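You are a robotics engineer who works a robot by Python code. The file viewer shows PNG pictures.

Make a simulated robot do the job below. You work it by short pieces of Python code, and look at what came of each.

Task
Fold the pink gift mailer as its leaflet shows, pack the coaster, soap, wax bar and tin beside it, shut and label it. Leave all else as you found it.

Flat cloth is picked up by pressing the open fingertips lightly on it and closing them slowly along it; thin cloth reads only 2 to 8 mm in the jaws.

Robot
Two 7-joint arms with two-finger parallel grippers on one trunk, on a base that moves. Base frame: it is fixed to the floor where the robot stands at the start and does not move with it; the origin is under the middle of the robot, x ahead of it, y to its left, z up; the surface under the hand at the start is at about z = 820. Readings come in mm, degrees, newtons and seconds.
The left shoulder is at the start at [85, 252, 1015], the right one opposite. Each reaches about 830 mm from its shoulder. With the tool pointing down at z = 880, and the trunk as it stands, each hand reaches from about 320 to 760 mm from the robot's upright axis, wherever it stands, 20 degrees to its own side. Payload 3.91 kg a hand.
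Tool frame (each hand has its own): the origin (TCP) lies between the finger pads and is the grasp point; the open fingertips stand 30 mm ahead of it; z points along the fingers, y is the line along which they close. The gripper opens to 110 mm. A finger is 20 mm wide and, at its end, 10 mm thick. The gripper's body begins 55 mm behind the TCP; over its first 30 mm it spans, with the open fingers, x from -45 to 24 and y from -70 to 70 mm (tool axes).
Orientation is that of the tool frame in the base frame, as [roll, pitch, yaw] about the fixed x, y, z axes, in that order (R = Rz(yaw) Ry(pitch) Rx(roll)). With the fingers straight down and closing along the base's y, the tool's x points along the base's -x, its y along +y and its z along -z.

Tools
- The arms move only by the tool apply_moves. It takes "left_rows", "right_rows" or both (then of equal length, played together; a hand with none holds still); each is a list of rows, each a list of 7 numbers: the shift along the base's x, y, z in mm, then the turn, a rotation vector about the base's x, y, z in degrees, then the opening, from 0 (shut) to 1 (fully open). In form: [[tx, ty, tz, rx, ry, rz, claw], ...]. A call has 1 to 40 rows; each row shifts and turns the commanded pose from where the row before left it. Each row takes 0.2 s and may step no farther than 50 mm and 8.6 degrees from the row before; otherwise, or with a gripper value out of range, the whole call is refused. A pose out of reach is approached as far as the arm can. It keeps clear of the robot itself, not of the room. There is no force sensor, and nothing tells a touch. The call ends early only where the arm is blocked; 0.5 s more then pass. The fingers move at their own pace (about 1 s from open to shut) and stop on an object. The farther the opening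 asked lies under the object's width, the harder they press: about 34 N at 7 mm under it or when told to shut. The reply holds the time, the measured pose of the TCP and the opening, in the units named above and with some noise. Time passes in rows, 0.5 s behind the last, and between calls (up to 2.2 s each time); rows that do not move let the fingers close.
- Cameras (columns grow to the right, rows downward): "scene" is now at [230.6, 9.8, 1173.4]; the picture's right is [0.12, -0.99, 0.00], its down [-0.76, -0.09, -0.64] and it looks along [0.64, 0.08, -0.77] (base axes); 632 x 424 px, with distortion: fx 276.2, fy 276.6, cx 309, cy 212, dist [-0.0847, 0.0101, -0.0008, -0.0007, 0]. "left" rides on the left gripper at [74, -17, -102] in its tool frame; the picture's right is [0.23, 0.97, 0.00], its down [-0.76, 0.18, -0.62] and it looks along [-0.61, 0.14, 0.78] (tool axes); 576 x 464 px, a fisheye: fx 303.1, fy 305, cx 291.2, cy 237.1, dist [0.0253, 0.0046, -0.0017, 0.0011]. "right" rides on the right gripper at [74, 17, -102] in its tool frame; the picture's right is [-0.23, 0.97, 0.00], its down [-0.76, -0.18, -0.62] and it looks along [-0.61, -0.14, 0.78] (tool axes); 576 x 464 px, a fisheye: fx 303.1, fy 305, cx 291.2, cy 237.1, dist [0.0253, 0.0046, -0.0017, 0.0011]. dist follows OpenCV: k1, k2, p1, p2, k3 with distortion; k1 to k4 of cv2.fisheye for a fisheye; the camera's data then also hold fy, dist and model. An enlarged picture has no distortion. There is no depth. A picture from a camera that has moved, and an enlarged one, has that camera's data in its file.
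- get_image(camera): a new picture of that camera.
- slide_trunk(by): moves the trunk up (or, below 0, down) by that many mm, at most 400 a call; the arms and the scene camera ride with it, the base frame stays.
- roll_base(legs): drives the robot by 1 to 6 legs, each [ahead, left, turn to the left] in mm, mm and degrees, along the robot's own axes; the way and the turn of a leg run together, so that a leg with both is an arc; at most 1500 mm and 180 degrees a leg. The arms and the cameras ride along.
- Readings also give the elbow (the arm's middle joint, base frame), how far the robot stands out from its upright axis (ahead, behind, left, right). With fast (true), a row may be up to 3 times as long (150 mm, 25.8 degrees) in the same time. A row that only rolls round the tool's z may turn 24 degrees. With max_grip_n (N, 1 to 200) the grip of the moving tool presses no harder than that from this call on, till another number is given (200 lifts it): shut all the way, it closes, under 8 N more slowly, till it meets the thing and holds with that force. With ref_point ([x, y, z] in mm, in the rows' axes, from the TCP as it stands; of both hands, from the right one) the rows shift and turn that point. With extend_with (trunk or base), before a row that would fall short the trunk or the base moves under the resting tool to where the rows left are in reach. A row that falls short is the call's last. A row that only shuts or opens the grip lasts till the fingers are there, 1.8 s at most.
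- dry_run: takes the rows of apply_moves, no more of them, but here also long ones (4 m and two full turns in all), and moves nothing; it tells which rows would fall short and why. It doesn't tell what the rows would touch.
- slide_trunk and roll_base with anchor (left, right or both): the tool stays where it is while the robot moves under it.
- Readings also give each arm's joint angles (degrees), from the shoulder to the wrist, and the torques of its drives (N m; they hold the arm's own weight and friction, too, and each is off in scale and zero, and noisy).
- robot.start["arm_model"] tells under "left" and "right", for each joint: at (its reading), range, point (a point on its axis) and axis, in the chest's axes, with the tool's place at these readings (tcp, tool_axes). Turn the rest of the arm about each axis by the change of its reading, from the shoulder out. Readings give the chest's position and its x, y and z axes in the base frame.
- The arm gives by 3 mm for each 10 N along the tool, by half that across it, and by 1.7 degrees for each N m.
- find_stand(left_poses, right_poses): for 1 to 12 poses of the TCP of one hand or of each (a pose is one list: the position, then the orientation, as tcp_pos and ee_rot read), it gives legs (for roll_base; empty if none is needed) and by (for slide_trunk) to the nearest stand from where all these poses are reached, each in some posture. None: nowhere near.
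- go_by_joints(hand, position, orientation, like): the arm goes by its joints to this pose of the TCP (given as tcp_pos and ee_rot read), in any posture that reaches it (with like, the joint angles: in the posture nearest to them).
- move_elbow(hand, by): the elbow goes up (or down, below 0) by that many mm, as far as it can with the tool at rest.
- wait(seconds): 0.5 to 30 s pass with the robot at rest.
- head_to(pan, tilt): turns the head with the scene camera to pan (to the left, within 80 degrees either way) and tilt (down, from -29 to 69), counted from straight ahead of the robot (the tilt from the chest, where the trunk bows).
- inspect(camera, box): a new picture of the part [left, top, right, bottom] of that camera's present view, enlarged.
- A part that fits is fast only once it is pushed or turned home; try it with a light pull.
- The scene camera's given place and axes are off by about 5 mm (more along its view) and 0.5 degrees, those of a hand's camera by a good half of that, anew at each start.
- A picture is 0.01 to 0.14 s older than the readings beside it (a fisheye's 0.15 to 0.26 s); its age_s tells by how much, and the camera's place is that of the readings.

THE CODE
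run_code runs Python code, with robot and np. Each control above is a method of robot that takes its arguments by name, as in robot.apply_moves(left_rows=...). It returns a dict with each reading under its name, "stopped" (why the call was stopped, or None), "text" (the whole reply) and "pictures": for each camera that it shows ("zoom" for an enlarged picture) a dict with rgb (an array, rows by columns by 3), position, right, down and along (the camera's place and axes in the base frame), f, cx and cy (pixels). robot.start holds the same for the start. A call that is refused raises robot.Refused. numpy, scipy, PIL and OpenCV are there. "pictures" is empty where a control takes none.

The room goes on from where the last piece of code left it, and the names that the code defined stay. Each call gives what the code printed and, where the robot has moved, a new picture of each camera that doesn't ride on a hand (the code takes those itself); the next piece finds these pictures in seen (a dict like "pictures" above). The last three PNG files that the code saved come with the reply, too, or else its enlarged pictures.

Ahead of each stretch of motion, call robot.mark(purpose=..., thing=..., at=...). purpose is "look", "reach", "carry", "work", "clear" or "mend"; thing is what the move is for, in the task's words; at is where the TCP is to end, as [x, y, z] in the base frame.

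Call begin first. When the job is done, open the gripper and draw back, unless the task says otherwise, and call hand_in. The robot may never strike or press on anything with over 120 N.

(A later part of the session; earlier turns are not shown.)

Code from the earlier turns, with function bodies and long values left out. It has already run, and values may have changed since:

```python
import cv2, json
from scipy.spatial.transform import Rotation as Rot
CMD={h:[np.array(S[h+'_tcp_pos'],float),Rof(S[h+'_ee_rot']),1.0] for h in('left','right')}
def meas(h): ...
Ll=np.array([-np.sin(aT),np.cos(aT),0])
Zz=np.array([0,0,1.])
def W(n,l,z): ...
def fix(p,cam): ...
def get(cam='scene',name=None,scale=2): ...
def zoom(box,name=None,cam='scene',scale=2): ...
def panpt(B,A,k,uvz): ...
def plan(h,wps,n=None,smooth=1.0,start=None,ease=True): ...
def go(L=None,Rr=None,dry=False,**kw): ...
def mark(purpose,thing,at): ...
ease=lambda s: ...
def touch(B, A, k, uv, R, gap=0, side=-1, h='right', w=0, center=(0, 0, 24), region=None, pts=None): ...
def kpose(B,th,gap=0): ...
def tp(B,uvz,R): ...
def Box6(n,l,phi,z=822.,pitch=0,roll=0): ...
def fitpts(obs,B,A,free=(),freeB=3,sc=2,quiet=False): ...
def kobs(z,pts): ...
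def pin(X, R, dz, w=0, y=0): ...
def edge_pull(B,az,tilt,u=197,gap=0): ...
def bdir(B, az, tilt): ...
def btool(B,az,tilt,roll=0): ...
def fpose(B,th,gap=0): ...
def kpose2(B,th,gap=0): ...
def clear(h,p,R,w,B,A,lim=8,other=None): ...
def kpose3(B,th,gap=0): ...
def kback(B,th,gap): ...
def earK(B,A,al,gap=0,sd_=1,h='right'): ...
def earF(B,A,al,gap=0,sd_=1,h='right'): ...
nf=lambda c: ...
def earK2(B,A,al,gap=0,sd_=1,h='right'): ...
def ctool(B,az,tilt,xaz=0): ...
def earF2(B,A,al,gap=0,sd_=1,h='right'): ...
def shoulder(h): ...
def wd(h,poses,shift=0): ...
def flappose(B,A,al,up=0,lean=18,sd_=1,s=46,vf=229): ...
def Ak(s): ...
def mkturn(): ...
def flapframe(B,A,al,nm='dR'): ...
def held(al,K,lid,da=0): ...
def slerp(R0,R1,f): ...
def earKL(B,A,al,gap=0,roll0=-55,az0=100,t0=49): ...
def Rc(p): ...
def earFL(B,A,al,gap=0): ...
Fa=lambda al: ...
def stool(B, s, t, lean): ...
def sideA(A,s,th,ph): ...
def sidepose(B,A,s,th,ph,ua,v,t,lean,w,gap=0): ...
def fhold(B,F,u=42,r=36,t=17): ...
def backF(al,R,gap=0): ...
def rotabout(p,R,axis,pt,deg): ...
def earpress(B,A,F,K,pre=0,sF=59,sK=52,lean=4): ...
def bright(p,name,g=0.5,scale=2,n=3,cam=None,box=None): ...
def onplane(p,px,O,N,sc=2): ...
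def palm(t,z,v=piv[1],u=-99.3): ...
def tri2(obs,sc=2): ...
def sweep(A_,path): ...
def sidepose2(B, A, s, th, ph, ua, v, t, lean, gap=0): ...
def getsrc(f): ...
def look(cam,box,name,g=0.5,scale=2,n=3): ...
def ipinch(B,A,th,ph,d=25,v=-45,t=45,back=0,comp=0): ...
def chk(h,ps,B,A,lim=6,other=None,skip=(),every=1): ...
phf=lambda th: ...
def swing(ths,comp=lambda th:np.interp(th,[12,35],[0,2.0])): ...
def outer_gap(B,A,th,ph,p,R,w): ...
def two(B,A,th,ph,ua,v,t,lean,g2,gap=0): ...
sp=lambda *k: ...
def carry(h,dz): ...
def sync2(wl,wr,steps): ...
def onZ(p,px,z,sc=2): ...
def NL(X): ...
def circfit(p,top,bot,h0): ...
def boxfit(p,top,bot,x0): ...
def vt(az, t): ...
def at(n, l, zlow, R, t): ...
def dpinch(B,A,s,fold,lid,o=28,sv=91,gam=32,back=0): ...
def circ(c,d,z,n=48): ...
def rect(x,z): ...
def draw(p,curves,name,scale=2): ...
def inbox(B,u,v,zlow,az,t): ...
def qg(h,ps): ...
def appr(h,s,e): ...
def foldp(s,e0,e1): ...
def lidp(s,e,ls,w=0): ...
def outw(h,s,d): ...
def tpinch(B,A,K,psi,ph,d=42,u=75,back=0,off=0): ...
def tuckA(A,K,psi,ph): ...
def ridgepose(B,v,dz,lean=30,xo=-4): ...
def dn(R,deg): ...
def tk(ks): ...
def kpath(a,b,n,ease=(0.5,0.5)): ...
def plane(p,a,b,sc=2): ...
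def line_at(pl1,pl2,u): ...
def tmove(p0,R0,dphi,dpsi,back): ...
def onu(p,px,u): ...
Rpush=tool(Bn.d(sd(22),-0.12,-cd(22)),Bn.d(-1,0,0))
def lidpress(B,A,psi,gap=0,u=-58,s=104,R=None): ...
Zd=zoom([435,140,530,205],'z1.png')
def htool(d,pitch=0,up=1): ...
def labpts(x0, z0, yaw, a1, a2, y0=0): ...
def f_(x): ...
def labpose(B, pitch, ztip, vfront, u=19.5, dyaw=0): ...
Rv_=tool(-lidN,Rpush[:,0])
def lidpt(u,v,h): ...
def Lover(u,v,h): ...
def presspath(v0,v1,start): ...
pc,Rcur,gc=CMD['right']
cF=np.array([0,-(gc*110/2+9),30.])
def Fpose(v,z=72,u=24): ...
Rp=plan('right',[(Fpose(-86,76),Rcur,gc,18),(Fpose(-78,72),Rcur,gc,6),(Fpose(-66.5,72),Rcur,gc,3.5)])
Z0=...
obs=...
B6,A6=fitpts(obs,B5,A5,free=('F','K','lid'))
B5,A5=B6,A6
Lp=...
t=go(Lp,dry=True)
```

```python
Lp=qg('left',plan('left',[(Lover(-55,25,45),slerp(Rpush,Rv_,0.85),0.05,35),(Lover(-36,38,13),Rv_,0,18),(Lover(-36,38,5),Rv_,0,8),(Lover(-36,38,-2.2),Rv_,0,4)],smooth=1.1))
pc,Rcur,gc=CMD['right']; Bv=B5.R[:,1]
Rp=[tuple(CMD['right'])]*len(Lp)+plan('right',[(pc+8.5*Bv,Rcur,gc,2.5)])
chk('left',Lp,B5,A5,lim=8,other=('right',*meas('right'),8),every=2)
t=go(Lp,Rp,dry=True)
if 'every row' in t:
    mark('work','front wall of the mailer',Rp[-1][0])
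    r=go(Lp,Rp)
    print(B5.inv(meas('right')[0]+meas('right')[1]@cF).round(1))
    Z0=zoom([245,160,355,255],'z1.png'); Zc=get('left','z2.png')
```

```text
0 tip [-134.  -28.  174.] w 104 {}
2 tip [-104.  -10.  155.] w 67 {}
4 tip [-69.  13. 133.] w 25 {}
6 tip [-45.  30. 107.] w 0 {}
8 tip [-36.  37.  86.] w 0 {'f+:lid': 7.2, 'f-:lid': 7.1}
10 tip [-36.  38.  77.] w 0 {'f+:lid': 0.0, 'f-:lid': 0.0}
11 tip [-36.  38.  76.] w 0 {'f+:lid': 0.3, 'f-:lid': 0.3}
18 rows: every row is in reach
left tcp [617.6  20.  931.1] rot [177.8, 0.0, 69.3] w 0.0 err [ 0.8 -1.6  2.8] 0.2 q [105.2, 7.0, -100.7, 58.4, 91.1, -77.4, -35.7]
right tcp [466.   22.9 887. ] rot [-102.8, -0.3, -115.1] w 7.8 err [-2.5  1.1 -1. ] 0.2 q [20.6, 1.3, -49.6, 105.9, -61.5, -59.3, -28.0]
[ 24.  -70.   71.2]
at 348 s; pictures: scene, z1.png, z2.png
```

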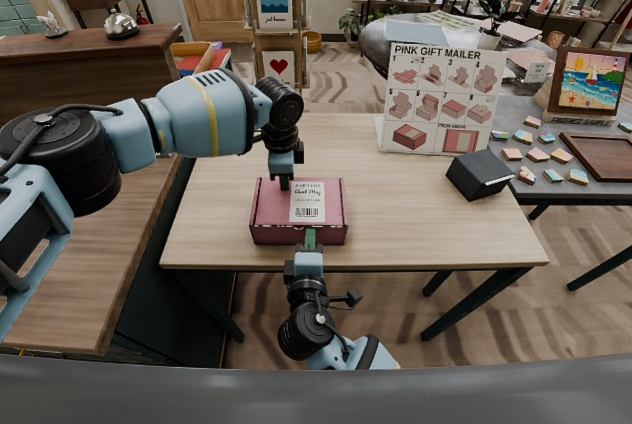

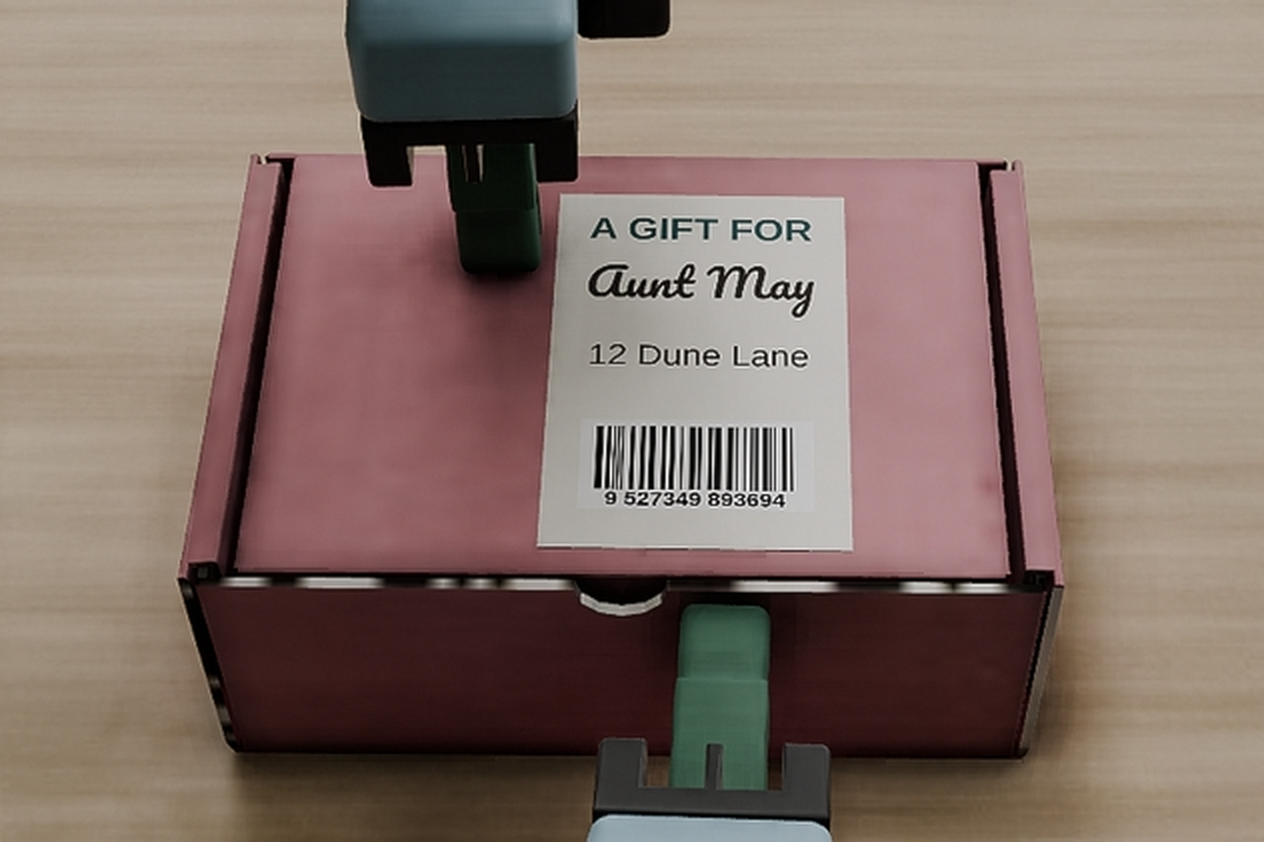

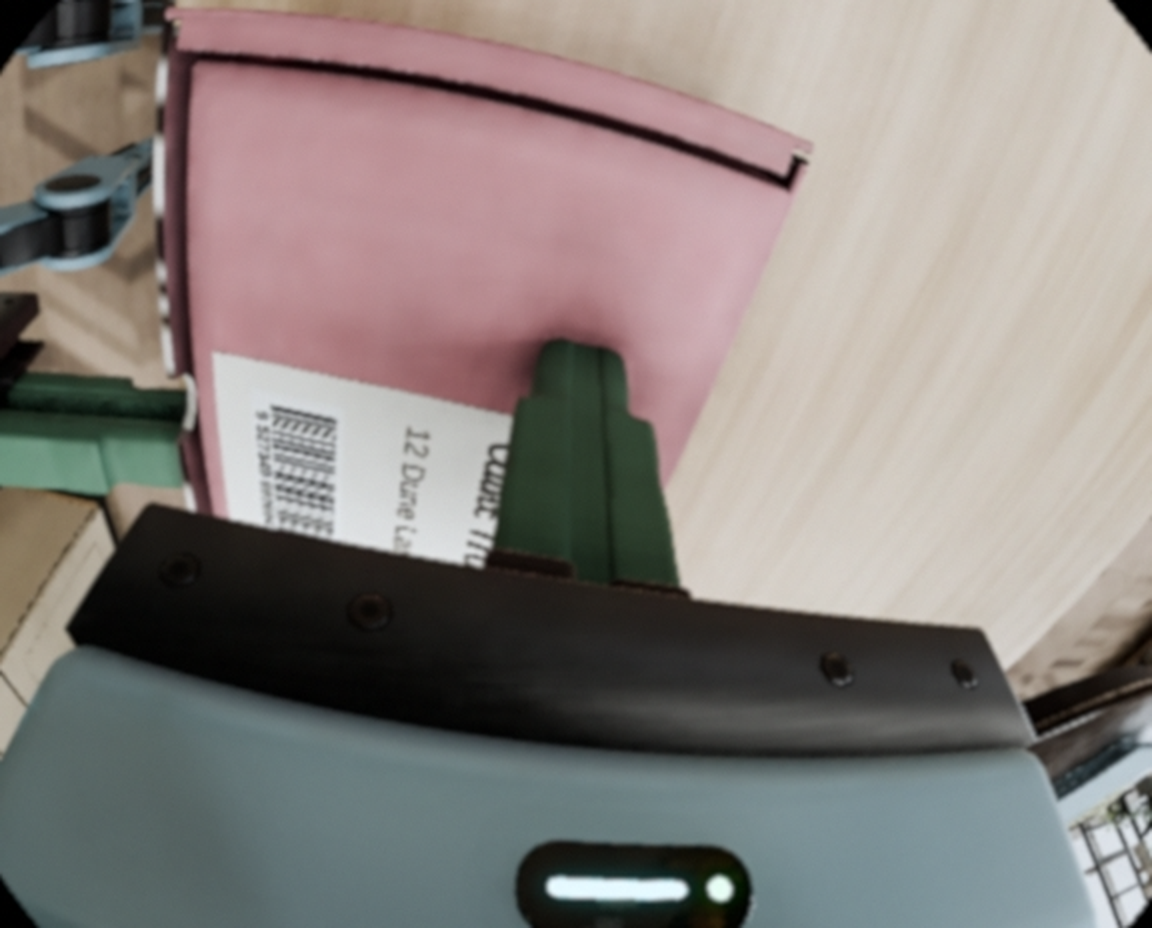

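```python
pc,Rcur,gc=CMD['right']
pRE=W(385,-40,1010)
Rp=qg('right',plan('right',[(pc-28*Bv+5*Zz,Rcur,gc,12),(pc-45*Bv+45*Zz-60*Ll,Rcur,0.25,32),(pRE,Rcur,1.0,42)],smooth=1.2))
pE=B5.p((-175,-40,215))
Lp=[tuple(CMD['left'])]*2+qg('left',plan('left',[(Lover(-36,38,14),Rv_,0,10),(Lover(-55,28,55),Rv_,0.1,25),(pE,Rpush,1.0,35)],smooth=1.3))
chk('right',Rp,B5,A5,lim=15); chk('left',Lp,B5,A5,lim=15,every=2)
t=go(Lp,Rp,dry=True)
if 'every row' in t:
    mark('clear','mailer',pRE)
    r=go(Lp,Rp)
    Z0=zoom([245,160,355,255],'z1.png'); Zc=fix(look('left',[205,55,425,275],'z2.png',g=0.8),'left')
```

```text
0 tip [ 24. -73.  60.] w 8 {'f+:F': 0.0, 'f+:tuck': 7.2, 'f-:F': 0.0, 'f-:lid': 4.7, 'f-:tuck': 3.7}
1 tip [ 24. -81.  61.] w 8 {'f+:F': 5.4, 'f+:tuck': 14.6, 'f-:F': 0.0, 'f-:lid': 12.0, 'f-:tuck': 11.1}
2 tip [ 26. -91.  64.] w 8 {'f-:F': 9.9}
3 tip [  38. -100.   73.] w 13 {}
4 tip [  60. -108.   88.] w 20 {}
5 tip [  88. -112.  104.] w 30 {}
6 tip [ 122. -112.  120.] w 45 {}
7 tip [ 159. -111.  136.] w 62 {}
8 tip [ 196. -109.  152.] w 78 {}
9 tip [ 233. -107.  167.] w 95 {}
10 tip [ 257. -106.  177.] w 106 {}
11 tip [ 266. -105.  181.] w 110 {}
0 tip [-36.  38.  76.] w 0 {'f+:lid': 0.3, 'f-:lid': 0.3}
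2 tip [-36.  37.  79.] w 0 {'f+:lid': 0.1, 'f-:lid': 0.1}
4 tip [-39.  35.  97.] w 0 {}
6 tip [-60.  22. 130.] w 17 {}
8 tip [-101.   -4.  156.] w 53 {}
10 tip [-145.  -32.  178.] w 93 {}
12 tip [-164.  -44.  187.] w 110 {}
13 rows: right hand would fall short: row 10, 11, 12 (row 10: joint 4 at its end (1 is at the shoulder); short by 4.0 mm and 0.0 degrees; the last pose is in reach with the trunk moved by 50.0 mm; with extend_with the robot looks for a place from which the rows are in reach)
at 348 s; pictures: scene
```

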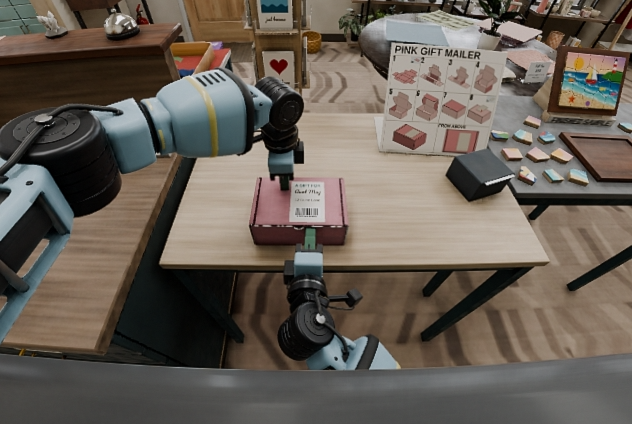

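```python
pRE=W(410,-50,975); RE=Rot.from_rotvec(Zz*np.radians(15)).as_matrix()@htool(Bv,3,-1)
Rp=qg('right',plan('right',[(pc-28*Bv+5*Zz,Rcur,gc,12),(pc-42*Bv+40*Zz-60*Ll,Rcur,0.2,32),(pRE,RE,1.0,42)],smooth=1.2))
chk('right',Rp,B5,A5,lim=25)
t=go(Lp,Rp,dry=True)
if 'every row' in t:
    mark('clear','mailer',pRE)
    r=go(Lp,Rp)
    Z0=zoom([245,160,355,255],'z1.png'); Zc=fix(look('left',[205,55,425,275],'z2.png',g=0.8),'left'); Zr1=get('right','z0.png')
```

```text
0 tip [ 24. -73.  60.] w 8 {'f+:F': 0.0, 'f+:lid': 19.5, 'f+:tuck': 7.2, 'f-:F': 0.0, 'f-:lid': 4.6, 'f-:tuck': 3.7}
1 tip [ 24. -80.  61.] w 8 {'f+:F': 5.3, 'f+:lid': 22.8, 'f+:tuck': 14.5, 'f-:F': 0.0, 'f-:lid': 11.9, 'f-:tuck': 11.0}
2 tip [ 26. -91.  64.] w 8 {'f+:F': 15.5, 'f-:F': 9.7, 'f-:lid': 22.6, 'f-:tuck': 21.9}
3 tip [  38. -100.   72.] w 8 {'f+:F': 23.3, 'f-:F': 19.8}
4 tip [  61. -106.   85.] w 17 {}
5 tip [  90. -107.   99.] w 27 {}
6 tip [ 124. -104.  111.] w 41 {}
7 tip [161. -98. 121.] w 59 {}
8 tip [198. -92. 132.] w 77 {}
9 tip [234. -86. 142.] w 94 {}
10 tip [258. -82. 149.] w 105 {}
11 tip [267. -80. 151.] w 110 {}
13 rows: every row is in reach
left tcp [ 603.1  177.4 1034.8] rot [-172.0, 21.6, 68.5] w 109.5 err [ 0.7 -2.2 -2.2] 0.1 q [107.9, 42.7, -87.8, 88.8, 110.0, -81.3, -45.1]
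right tcp [ 357.2 -205.8  972.8] rot [-93.2, -0.1, -98.7] w 109.7 err [-1.4 -0.8 -2.2] 0.2 q [4.4, 50.6, -18.2, 132.5, -36.7, -28.6, -14.1]
at 351 s; pictures: scene, z1.png, z2.png, z0.png
```

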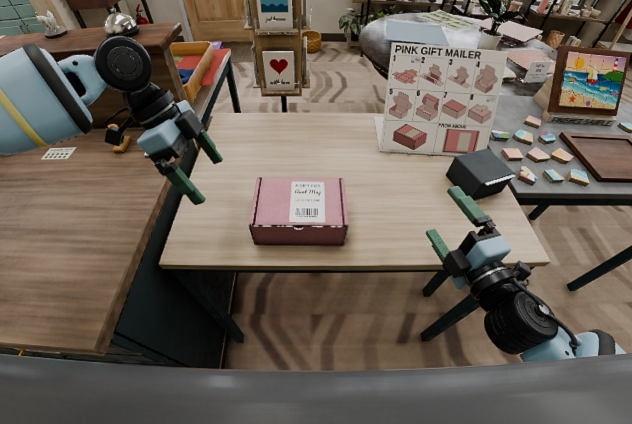

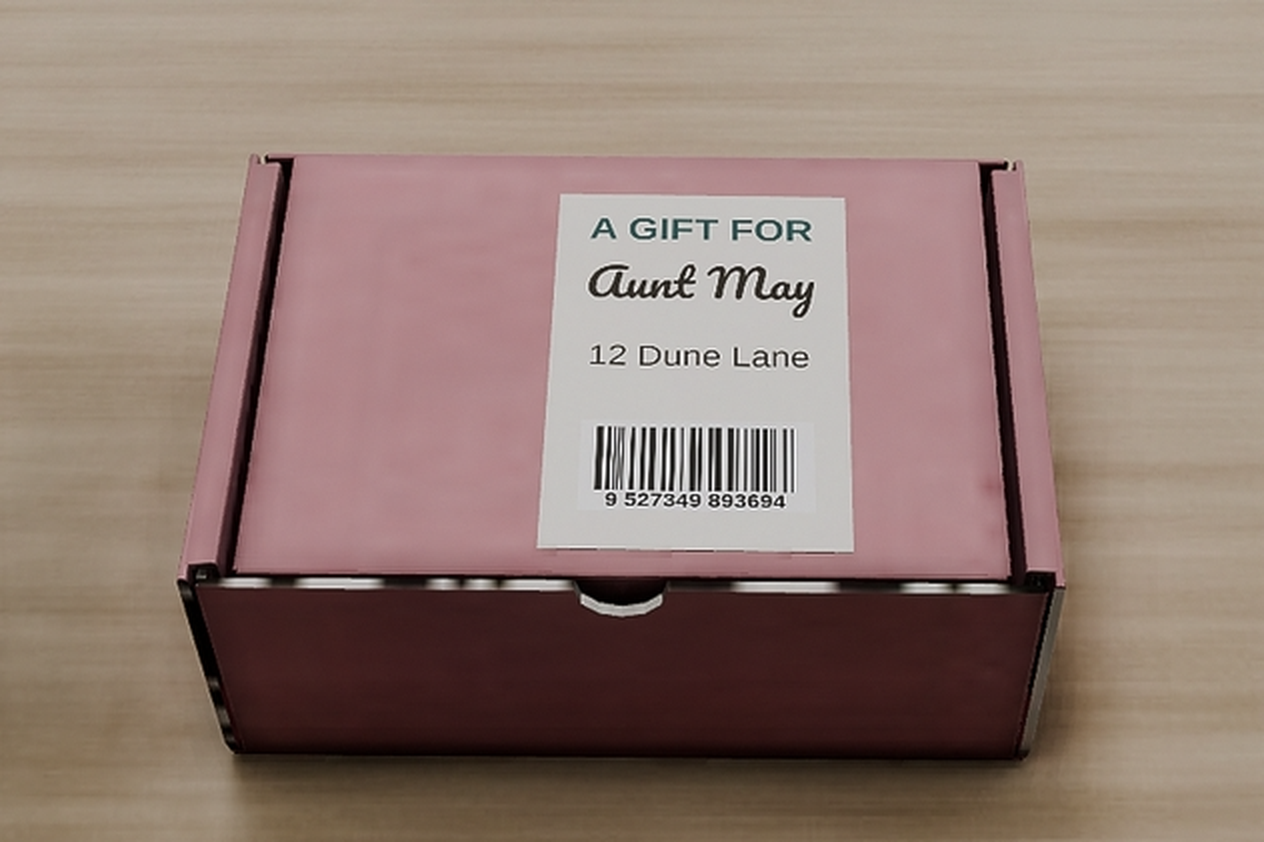

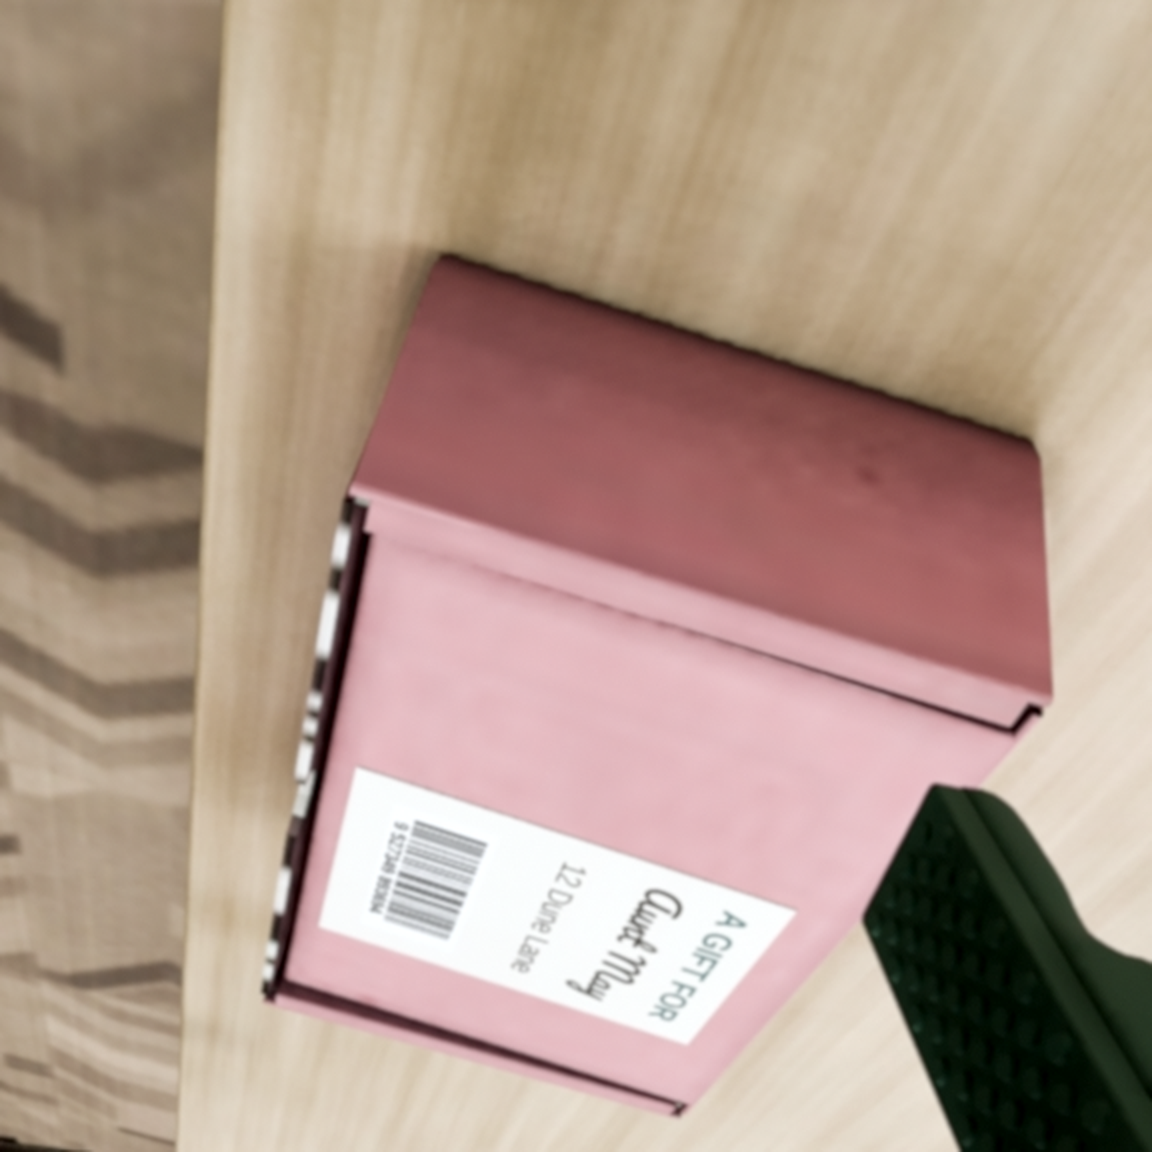

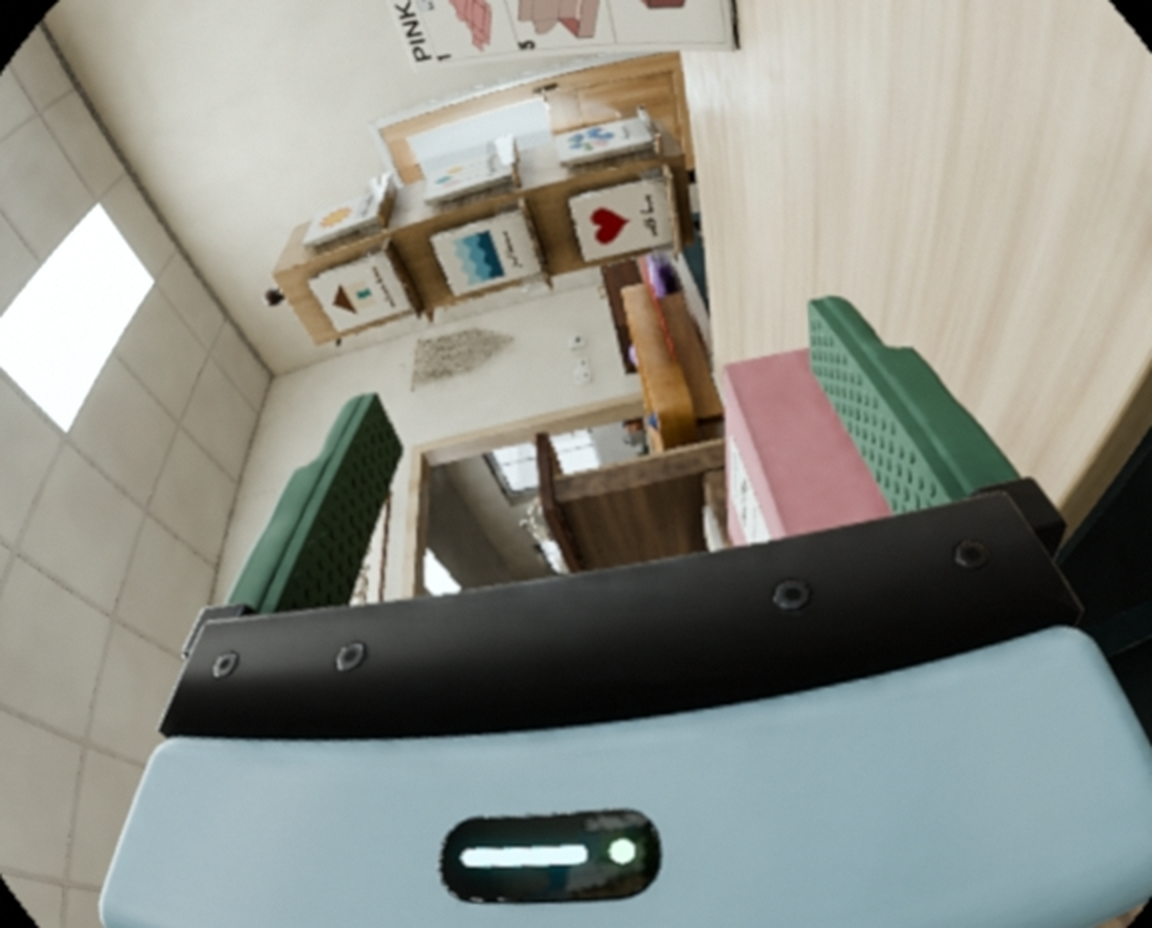

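```python
robot.wait(seconds=3)
Z0=zoom([245,160,355,255],'z1.png')
obs=kobs(Z0,[('base',(-104.5,-70.5,-1.5),(233,752)),('base',(104.5,-70.5,-1.5),(1025,759)),('F',(-101,-148,-0.9),(199,583)),('F',(101,-148,-0.9),(1044,590)),
('lid',(-93,283.5,-0.9),(234,571)),('lid',(93,283.5,-0.9),(1009,577)),('lid',(93,148.5,-0.9),(978,163)),('lid',(-93,148.5,-0.9),(296,156)),('K',(101,148,-0.9),(1006,163)),('oR',(183,70.5,-0.9),(1019,163)),('oR',(183,-70.5,-0.9),(1059,586)),('oL',(-183,-70.5,-0.9),(181,578))])
B7,A7=fitpts(obs,B6,A6,free=('F','K','lid'))
Hl=cv2.getPerspectiveTransform(np.float32([[296,156],[978,163],[1009,577],[234,571]]),np.float32([[-93,69.5],[93,69.5],[93,-65.5],[-93,-65.5]]))
lc=cv2.perspectiveTransform(np.float32([[[560,194],[845,197],[854,551],[537,547]]]),Hl)[0]; print(lc.round(1),lc.mean(0))
Zd4=zoom([435,140,530,205],'z2.png')
print('dispenser foot then',NL(onZ(Zd,(128,480),820.6)).round(1))
Za=fix(look('scene',[243,205,355,250],'z0.png',g=0.55),'scene')
```

```text
Box(524.0,223.5,0.77,822.0) pitch 0.0 roll 0.0 {'K': 89.4, 'lid': 92.5, 'F': 88.4, 'eFL': 89.1, 'eFR': 89.1, 'eKR': 89.1, 'eKL': 89.1, 'dR': 89.0, 'dL': 88.5, 'oL': 90.0, 'rL': 83.0, 'iL': 97.0, 'oR': 90.0, 'rR': 90.0, 'iR': 90.0, 'tuck': 86.0} res [1.  1.  1.5 1.  0.4 0.5 0.6 0.4 0.8 1.3 0.5 0.6]
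[[-20.6  56.6]
 [ 56.3  56.6]
 [ 55.8 -58.3]
 [-20.9 -57.9]] [17.669394   -0.76912594]
dispenser foot then [ 683.7 -194.   820.6]
at 354 s; pictures: scene, z1.png, z2.png, z0.png
```

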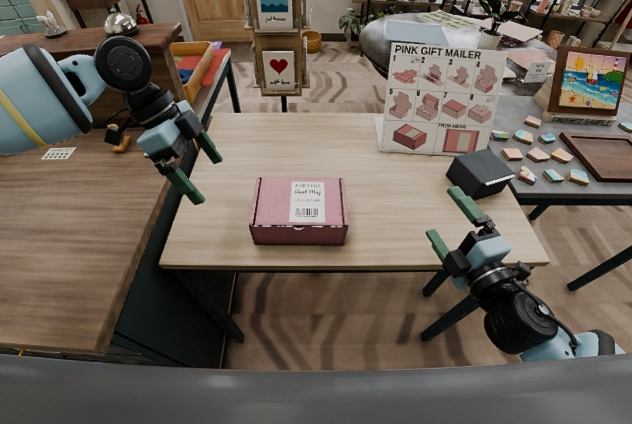

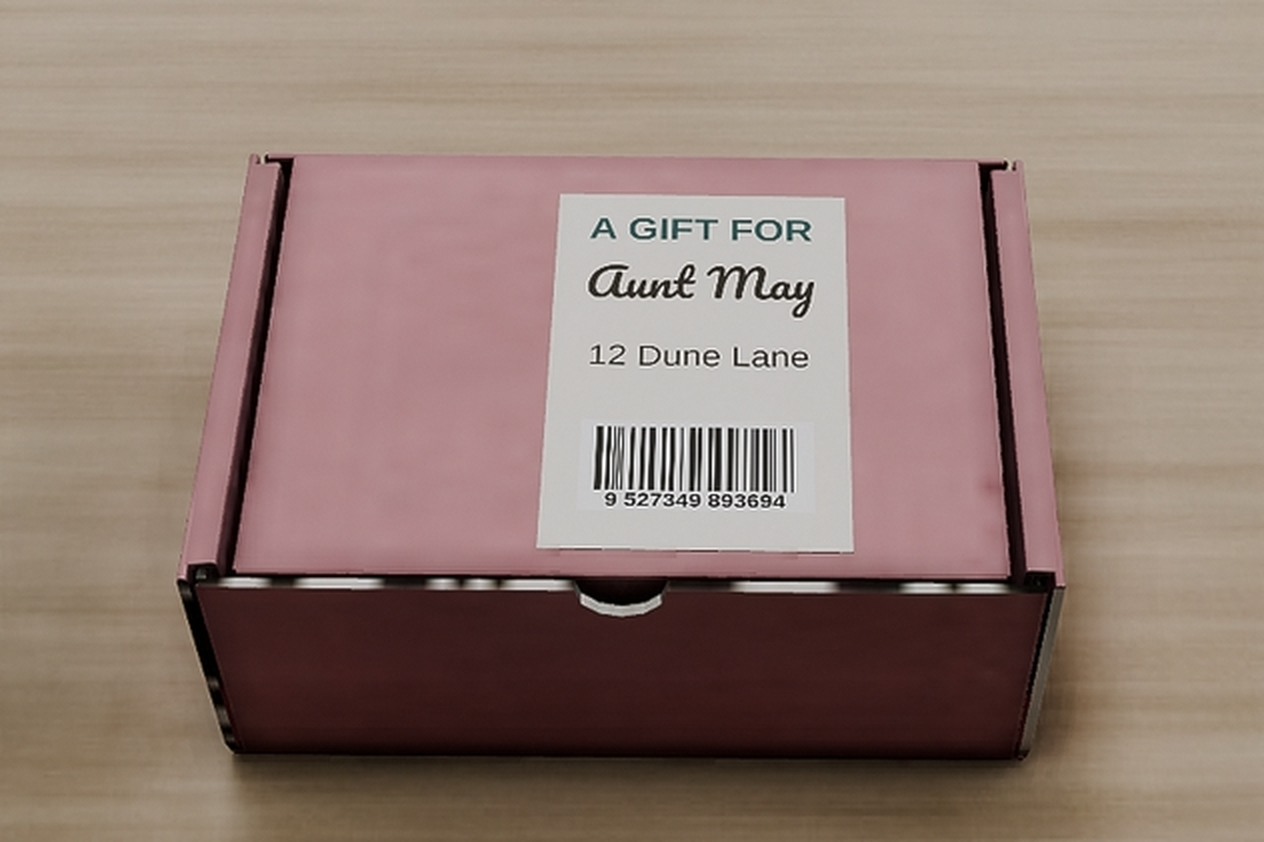

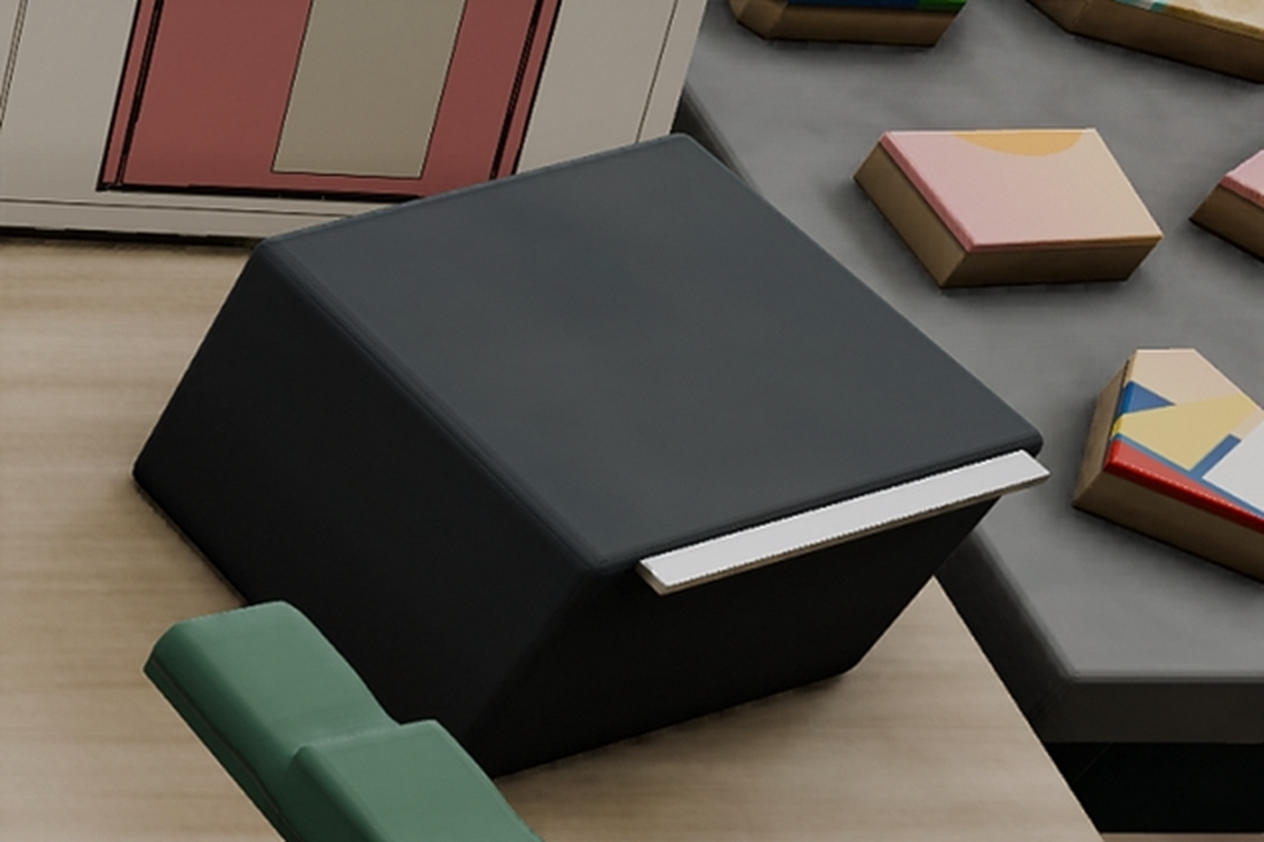

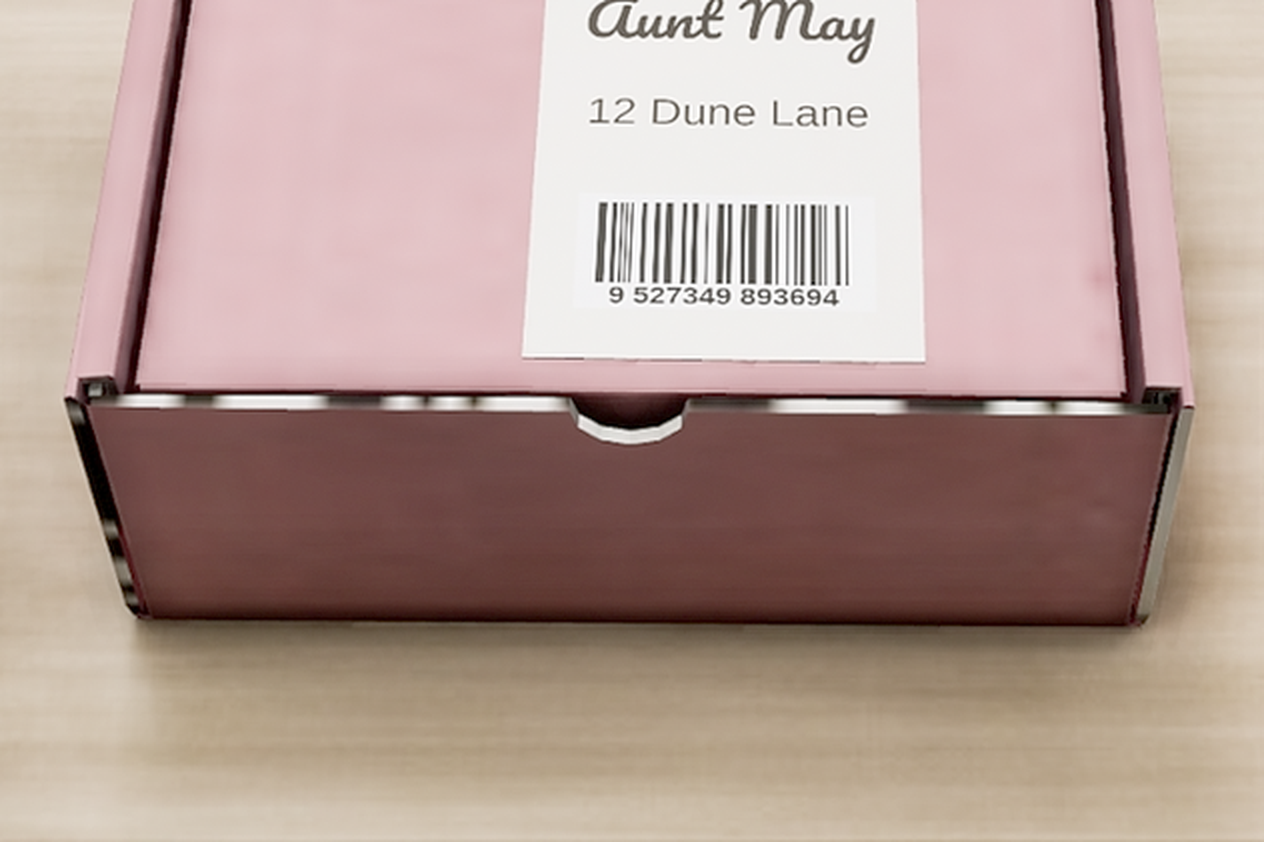

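Request:
hand_in()

```text
Handed in.
```

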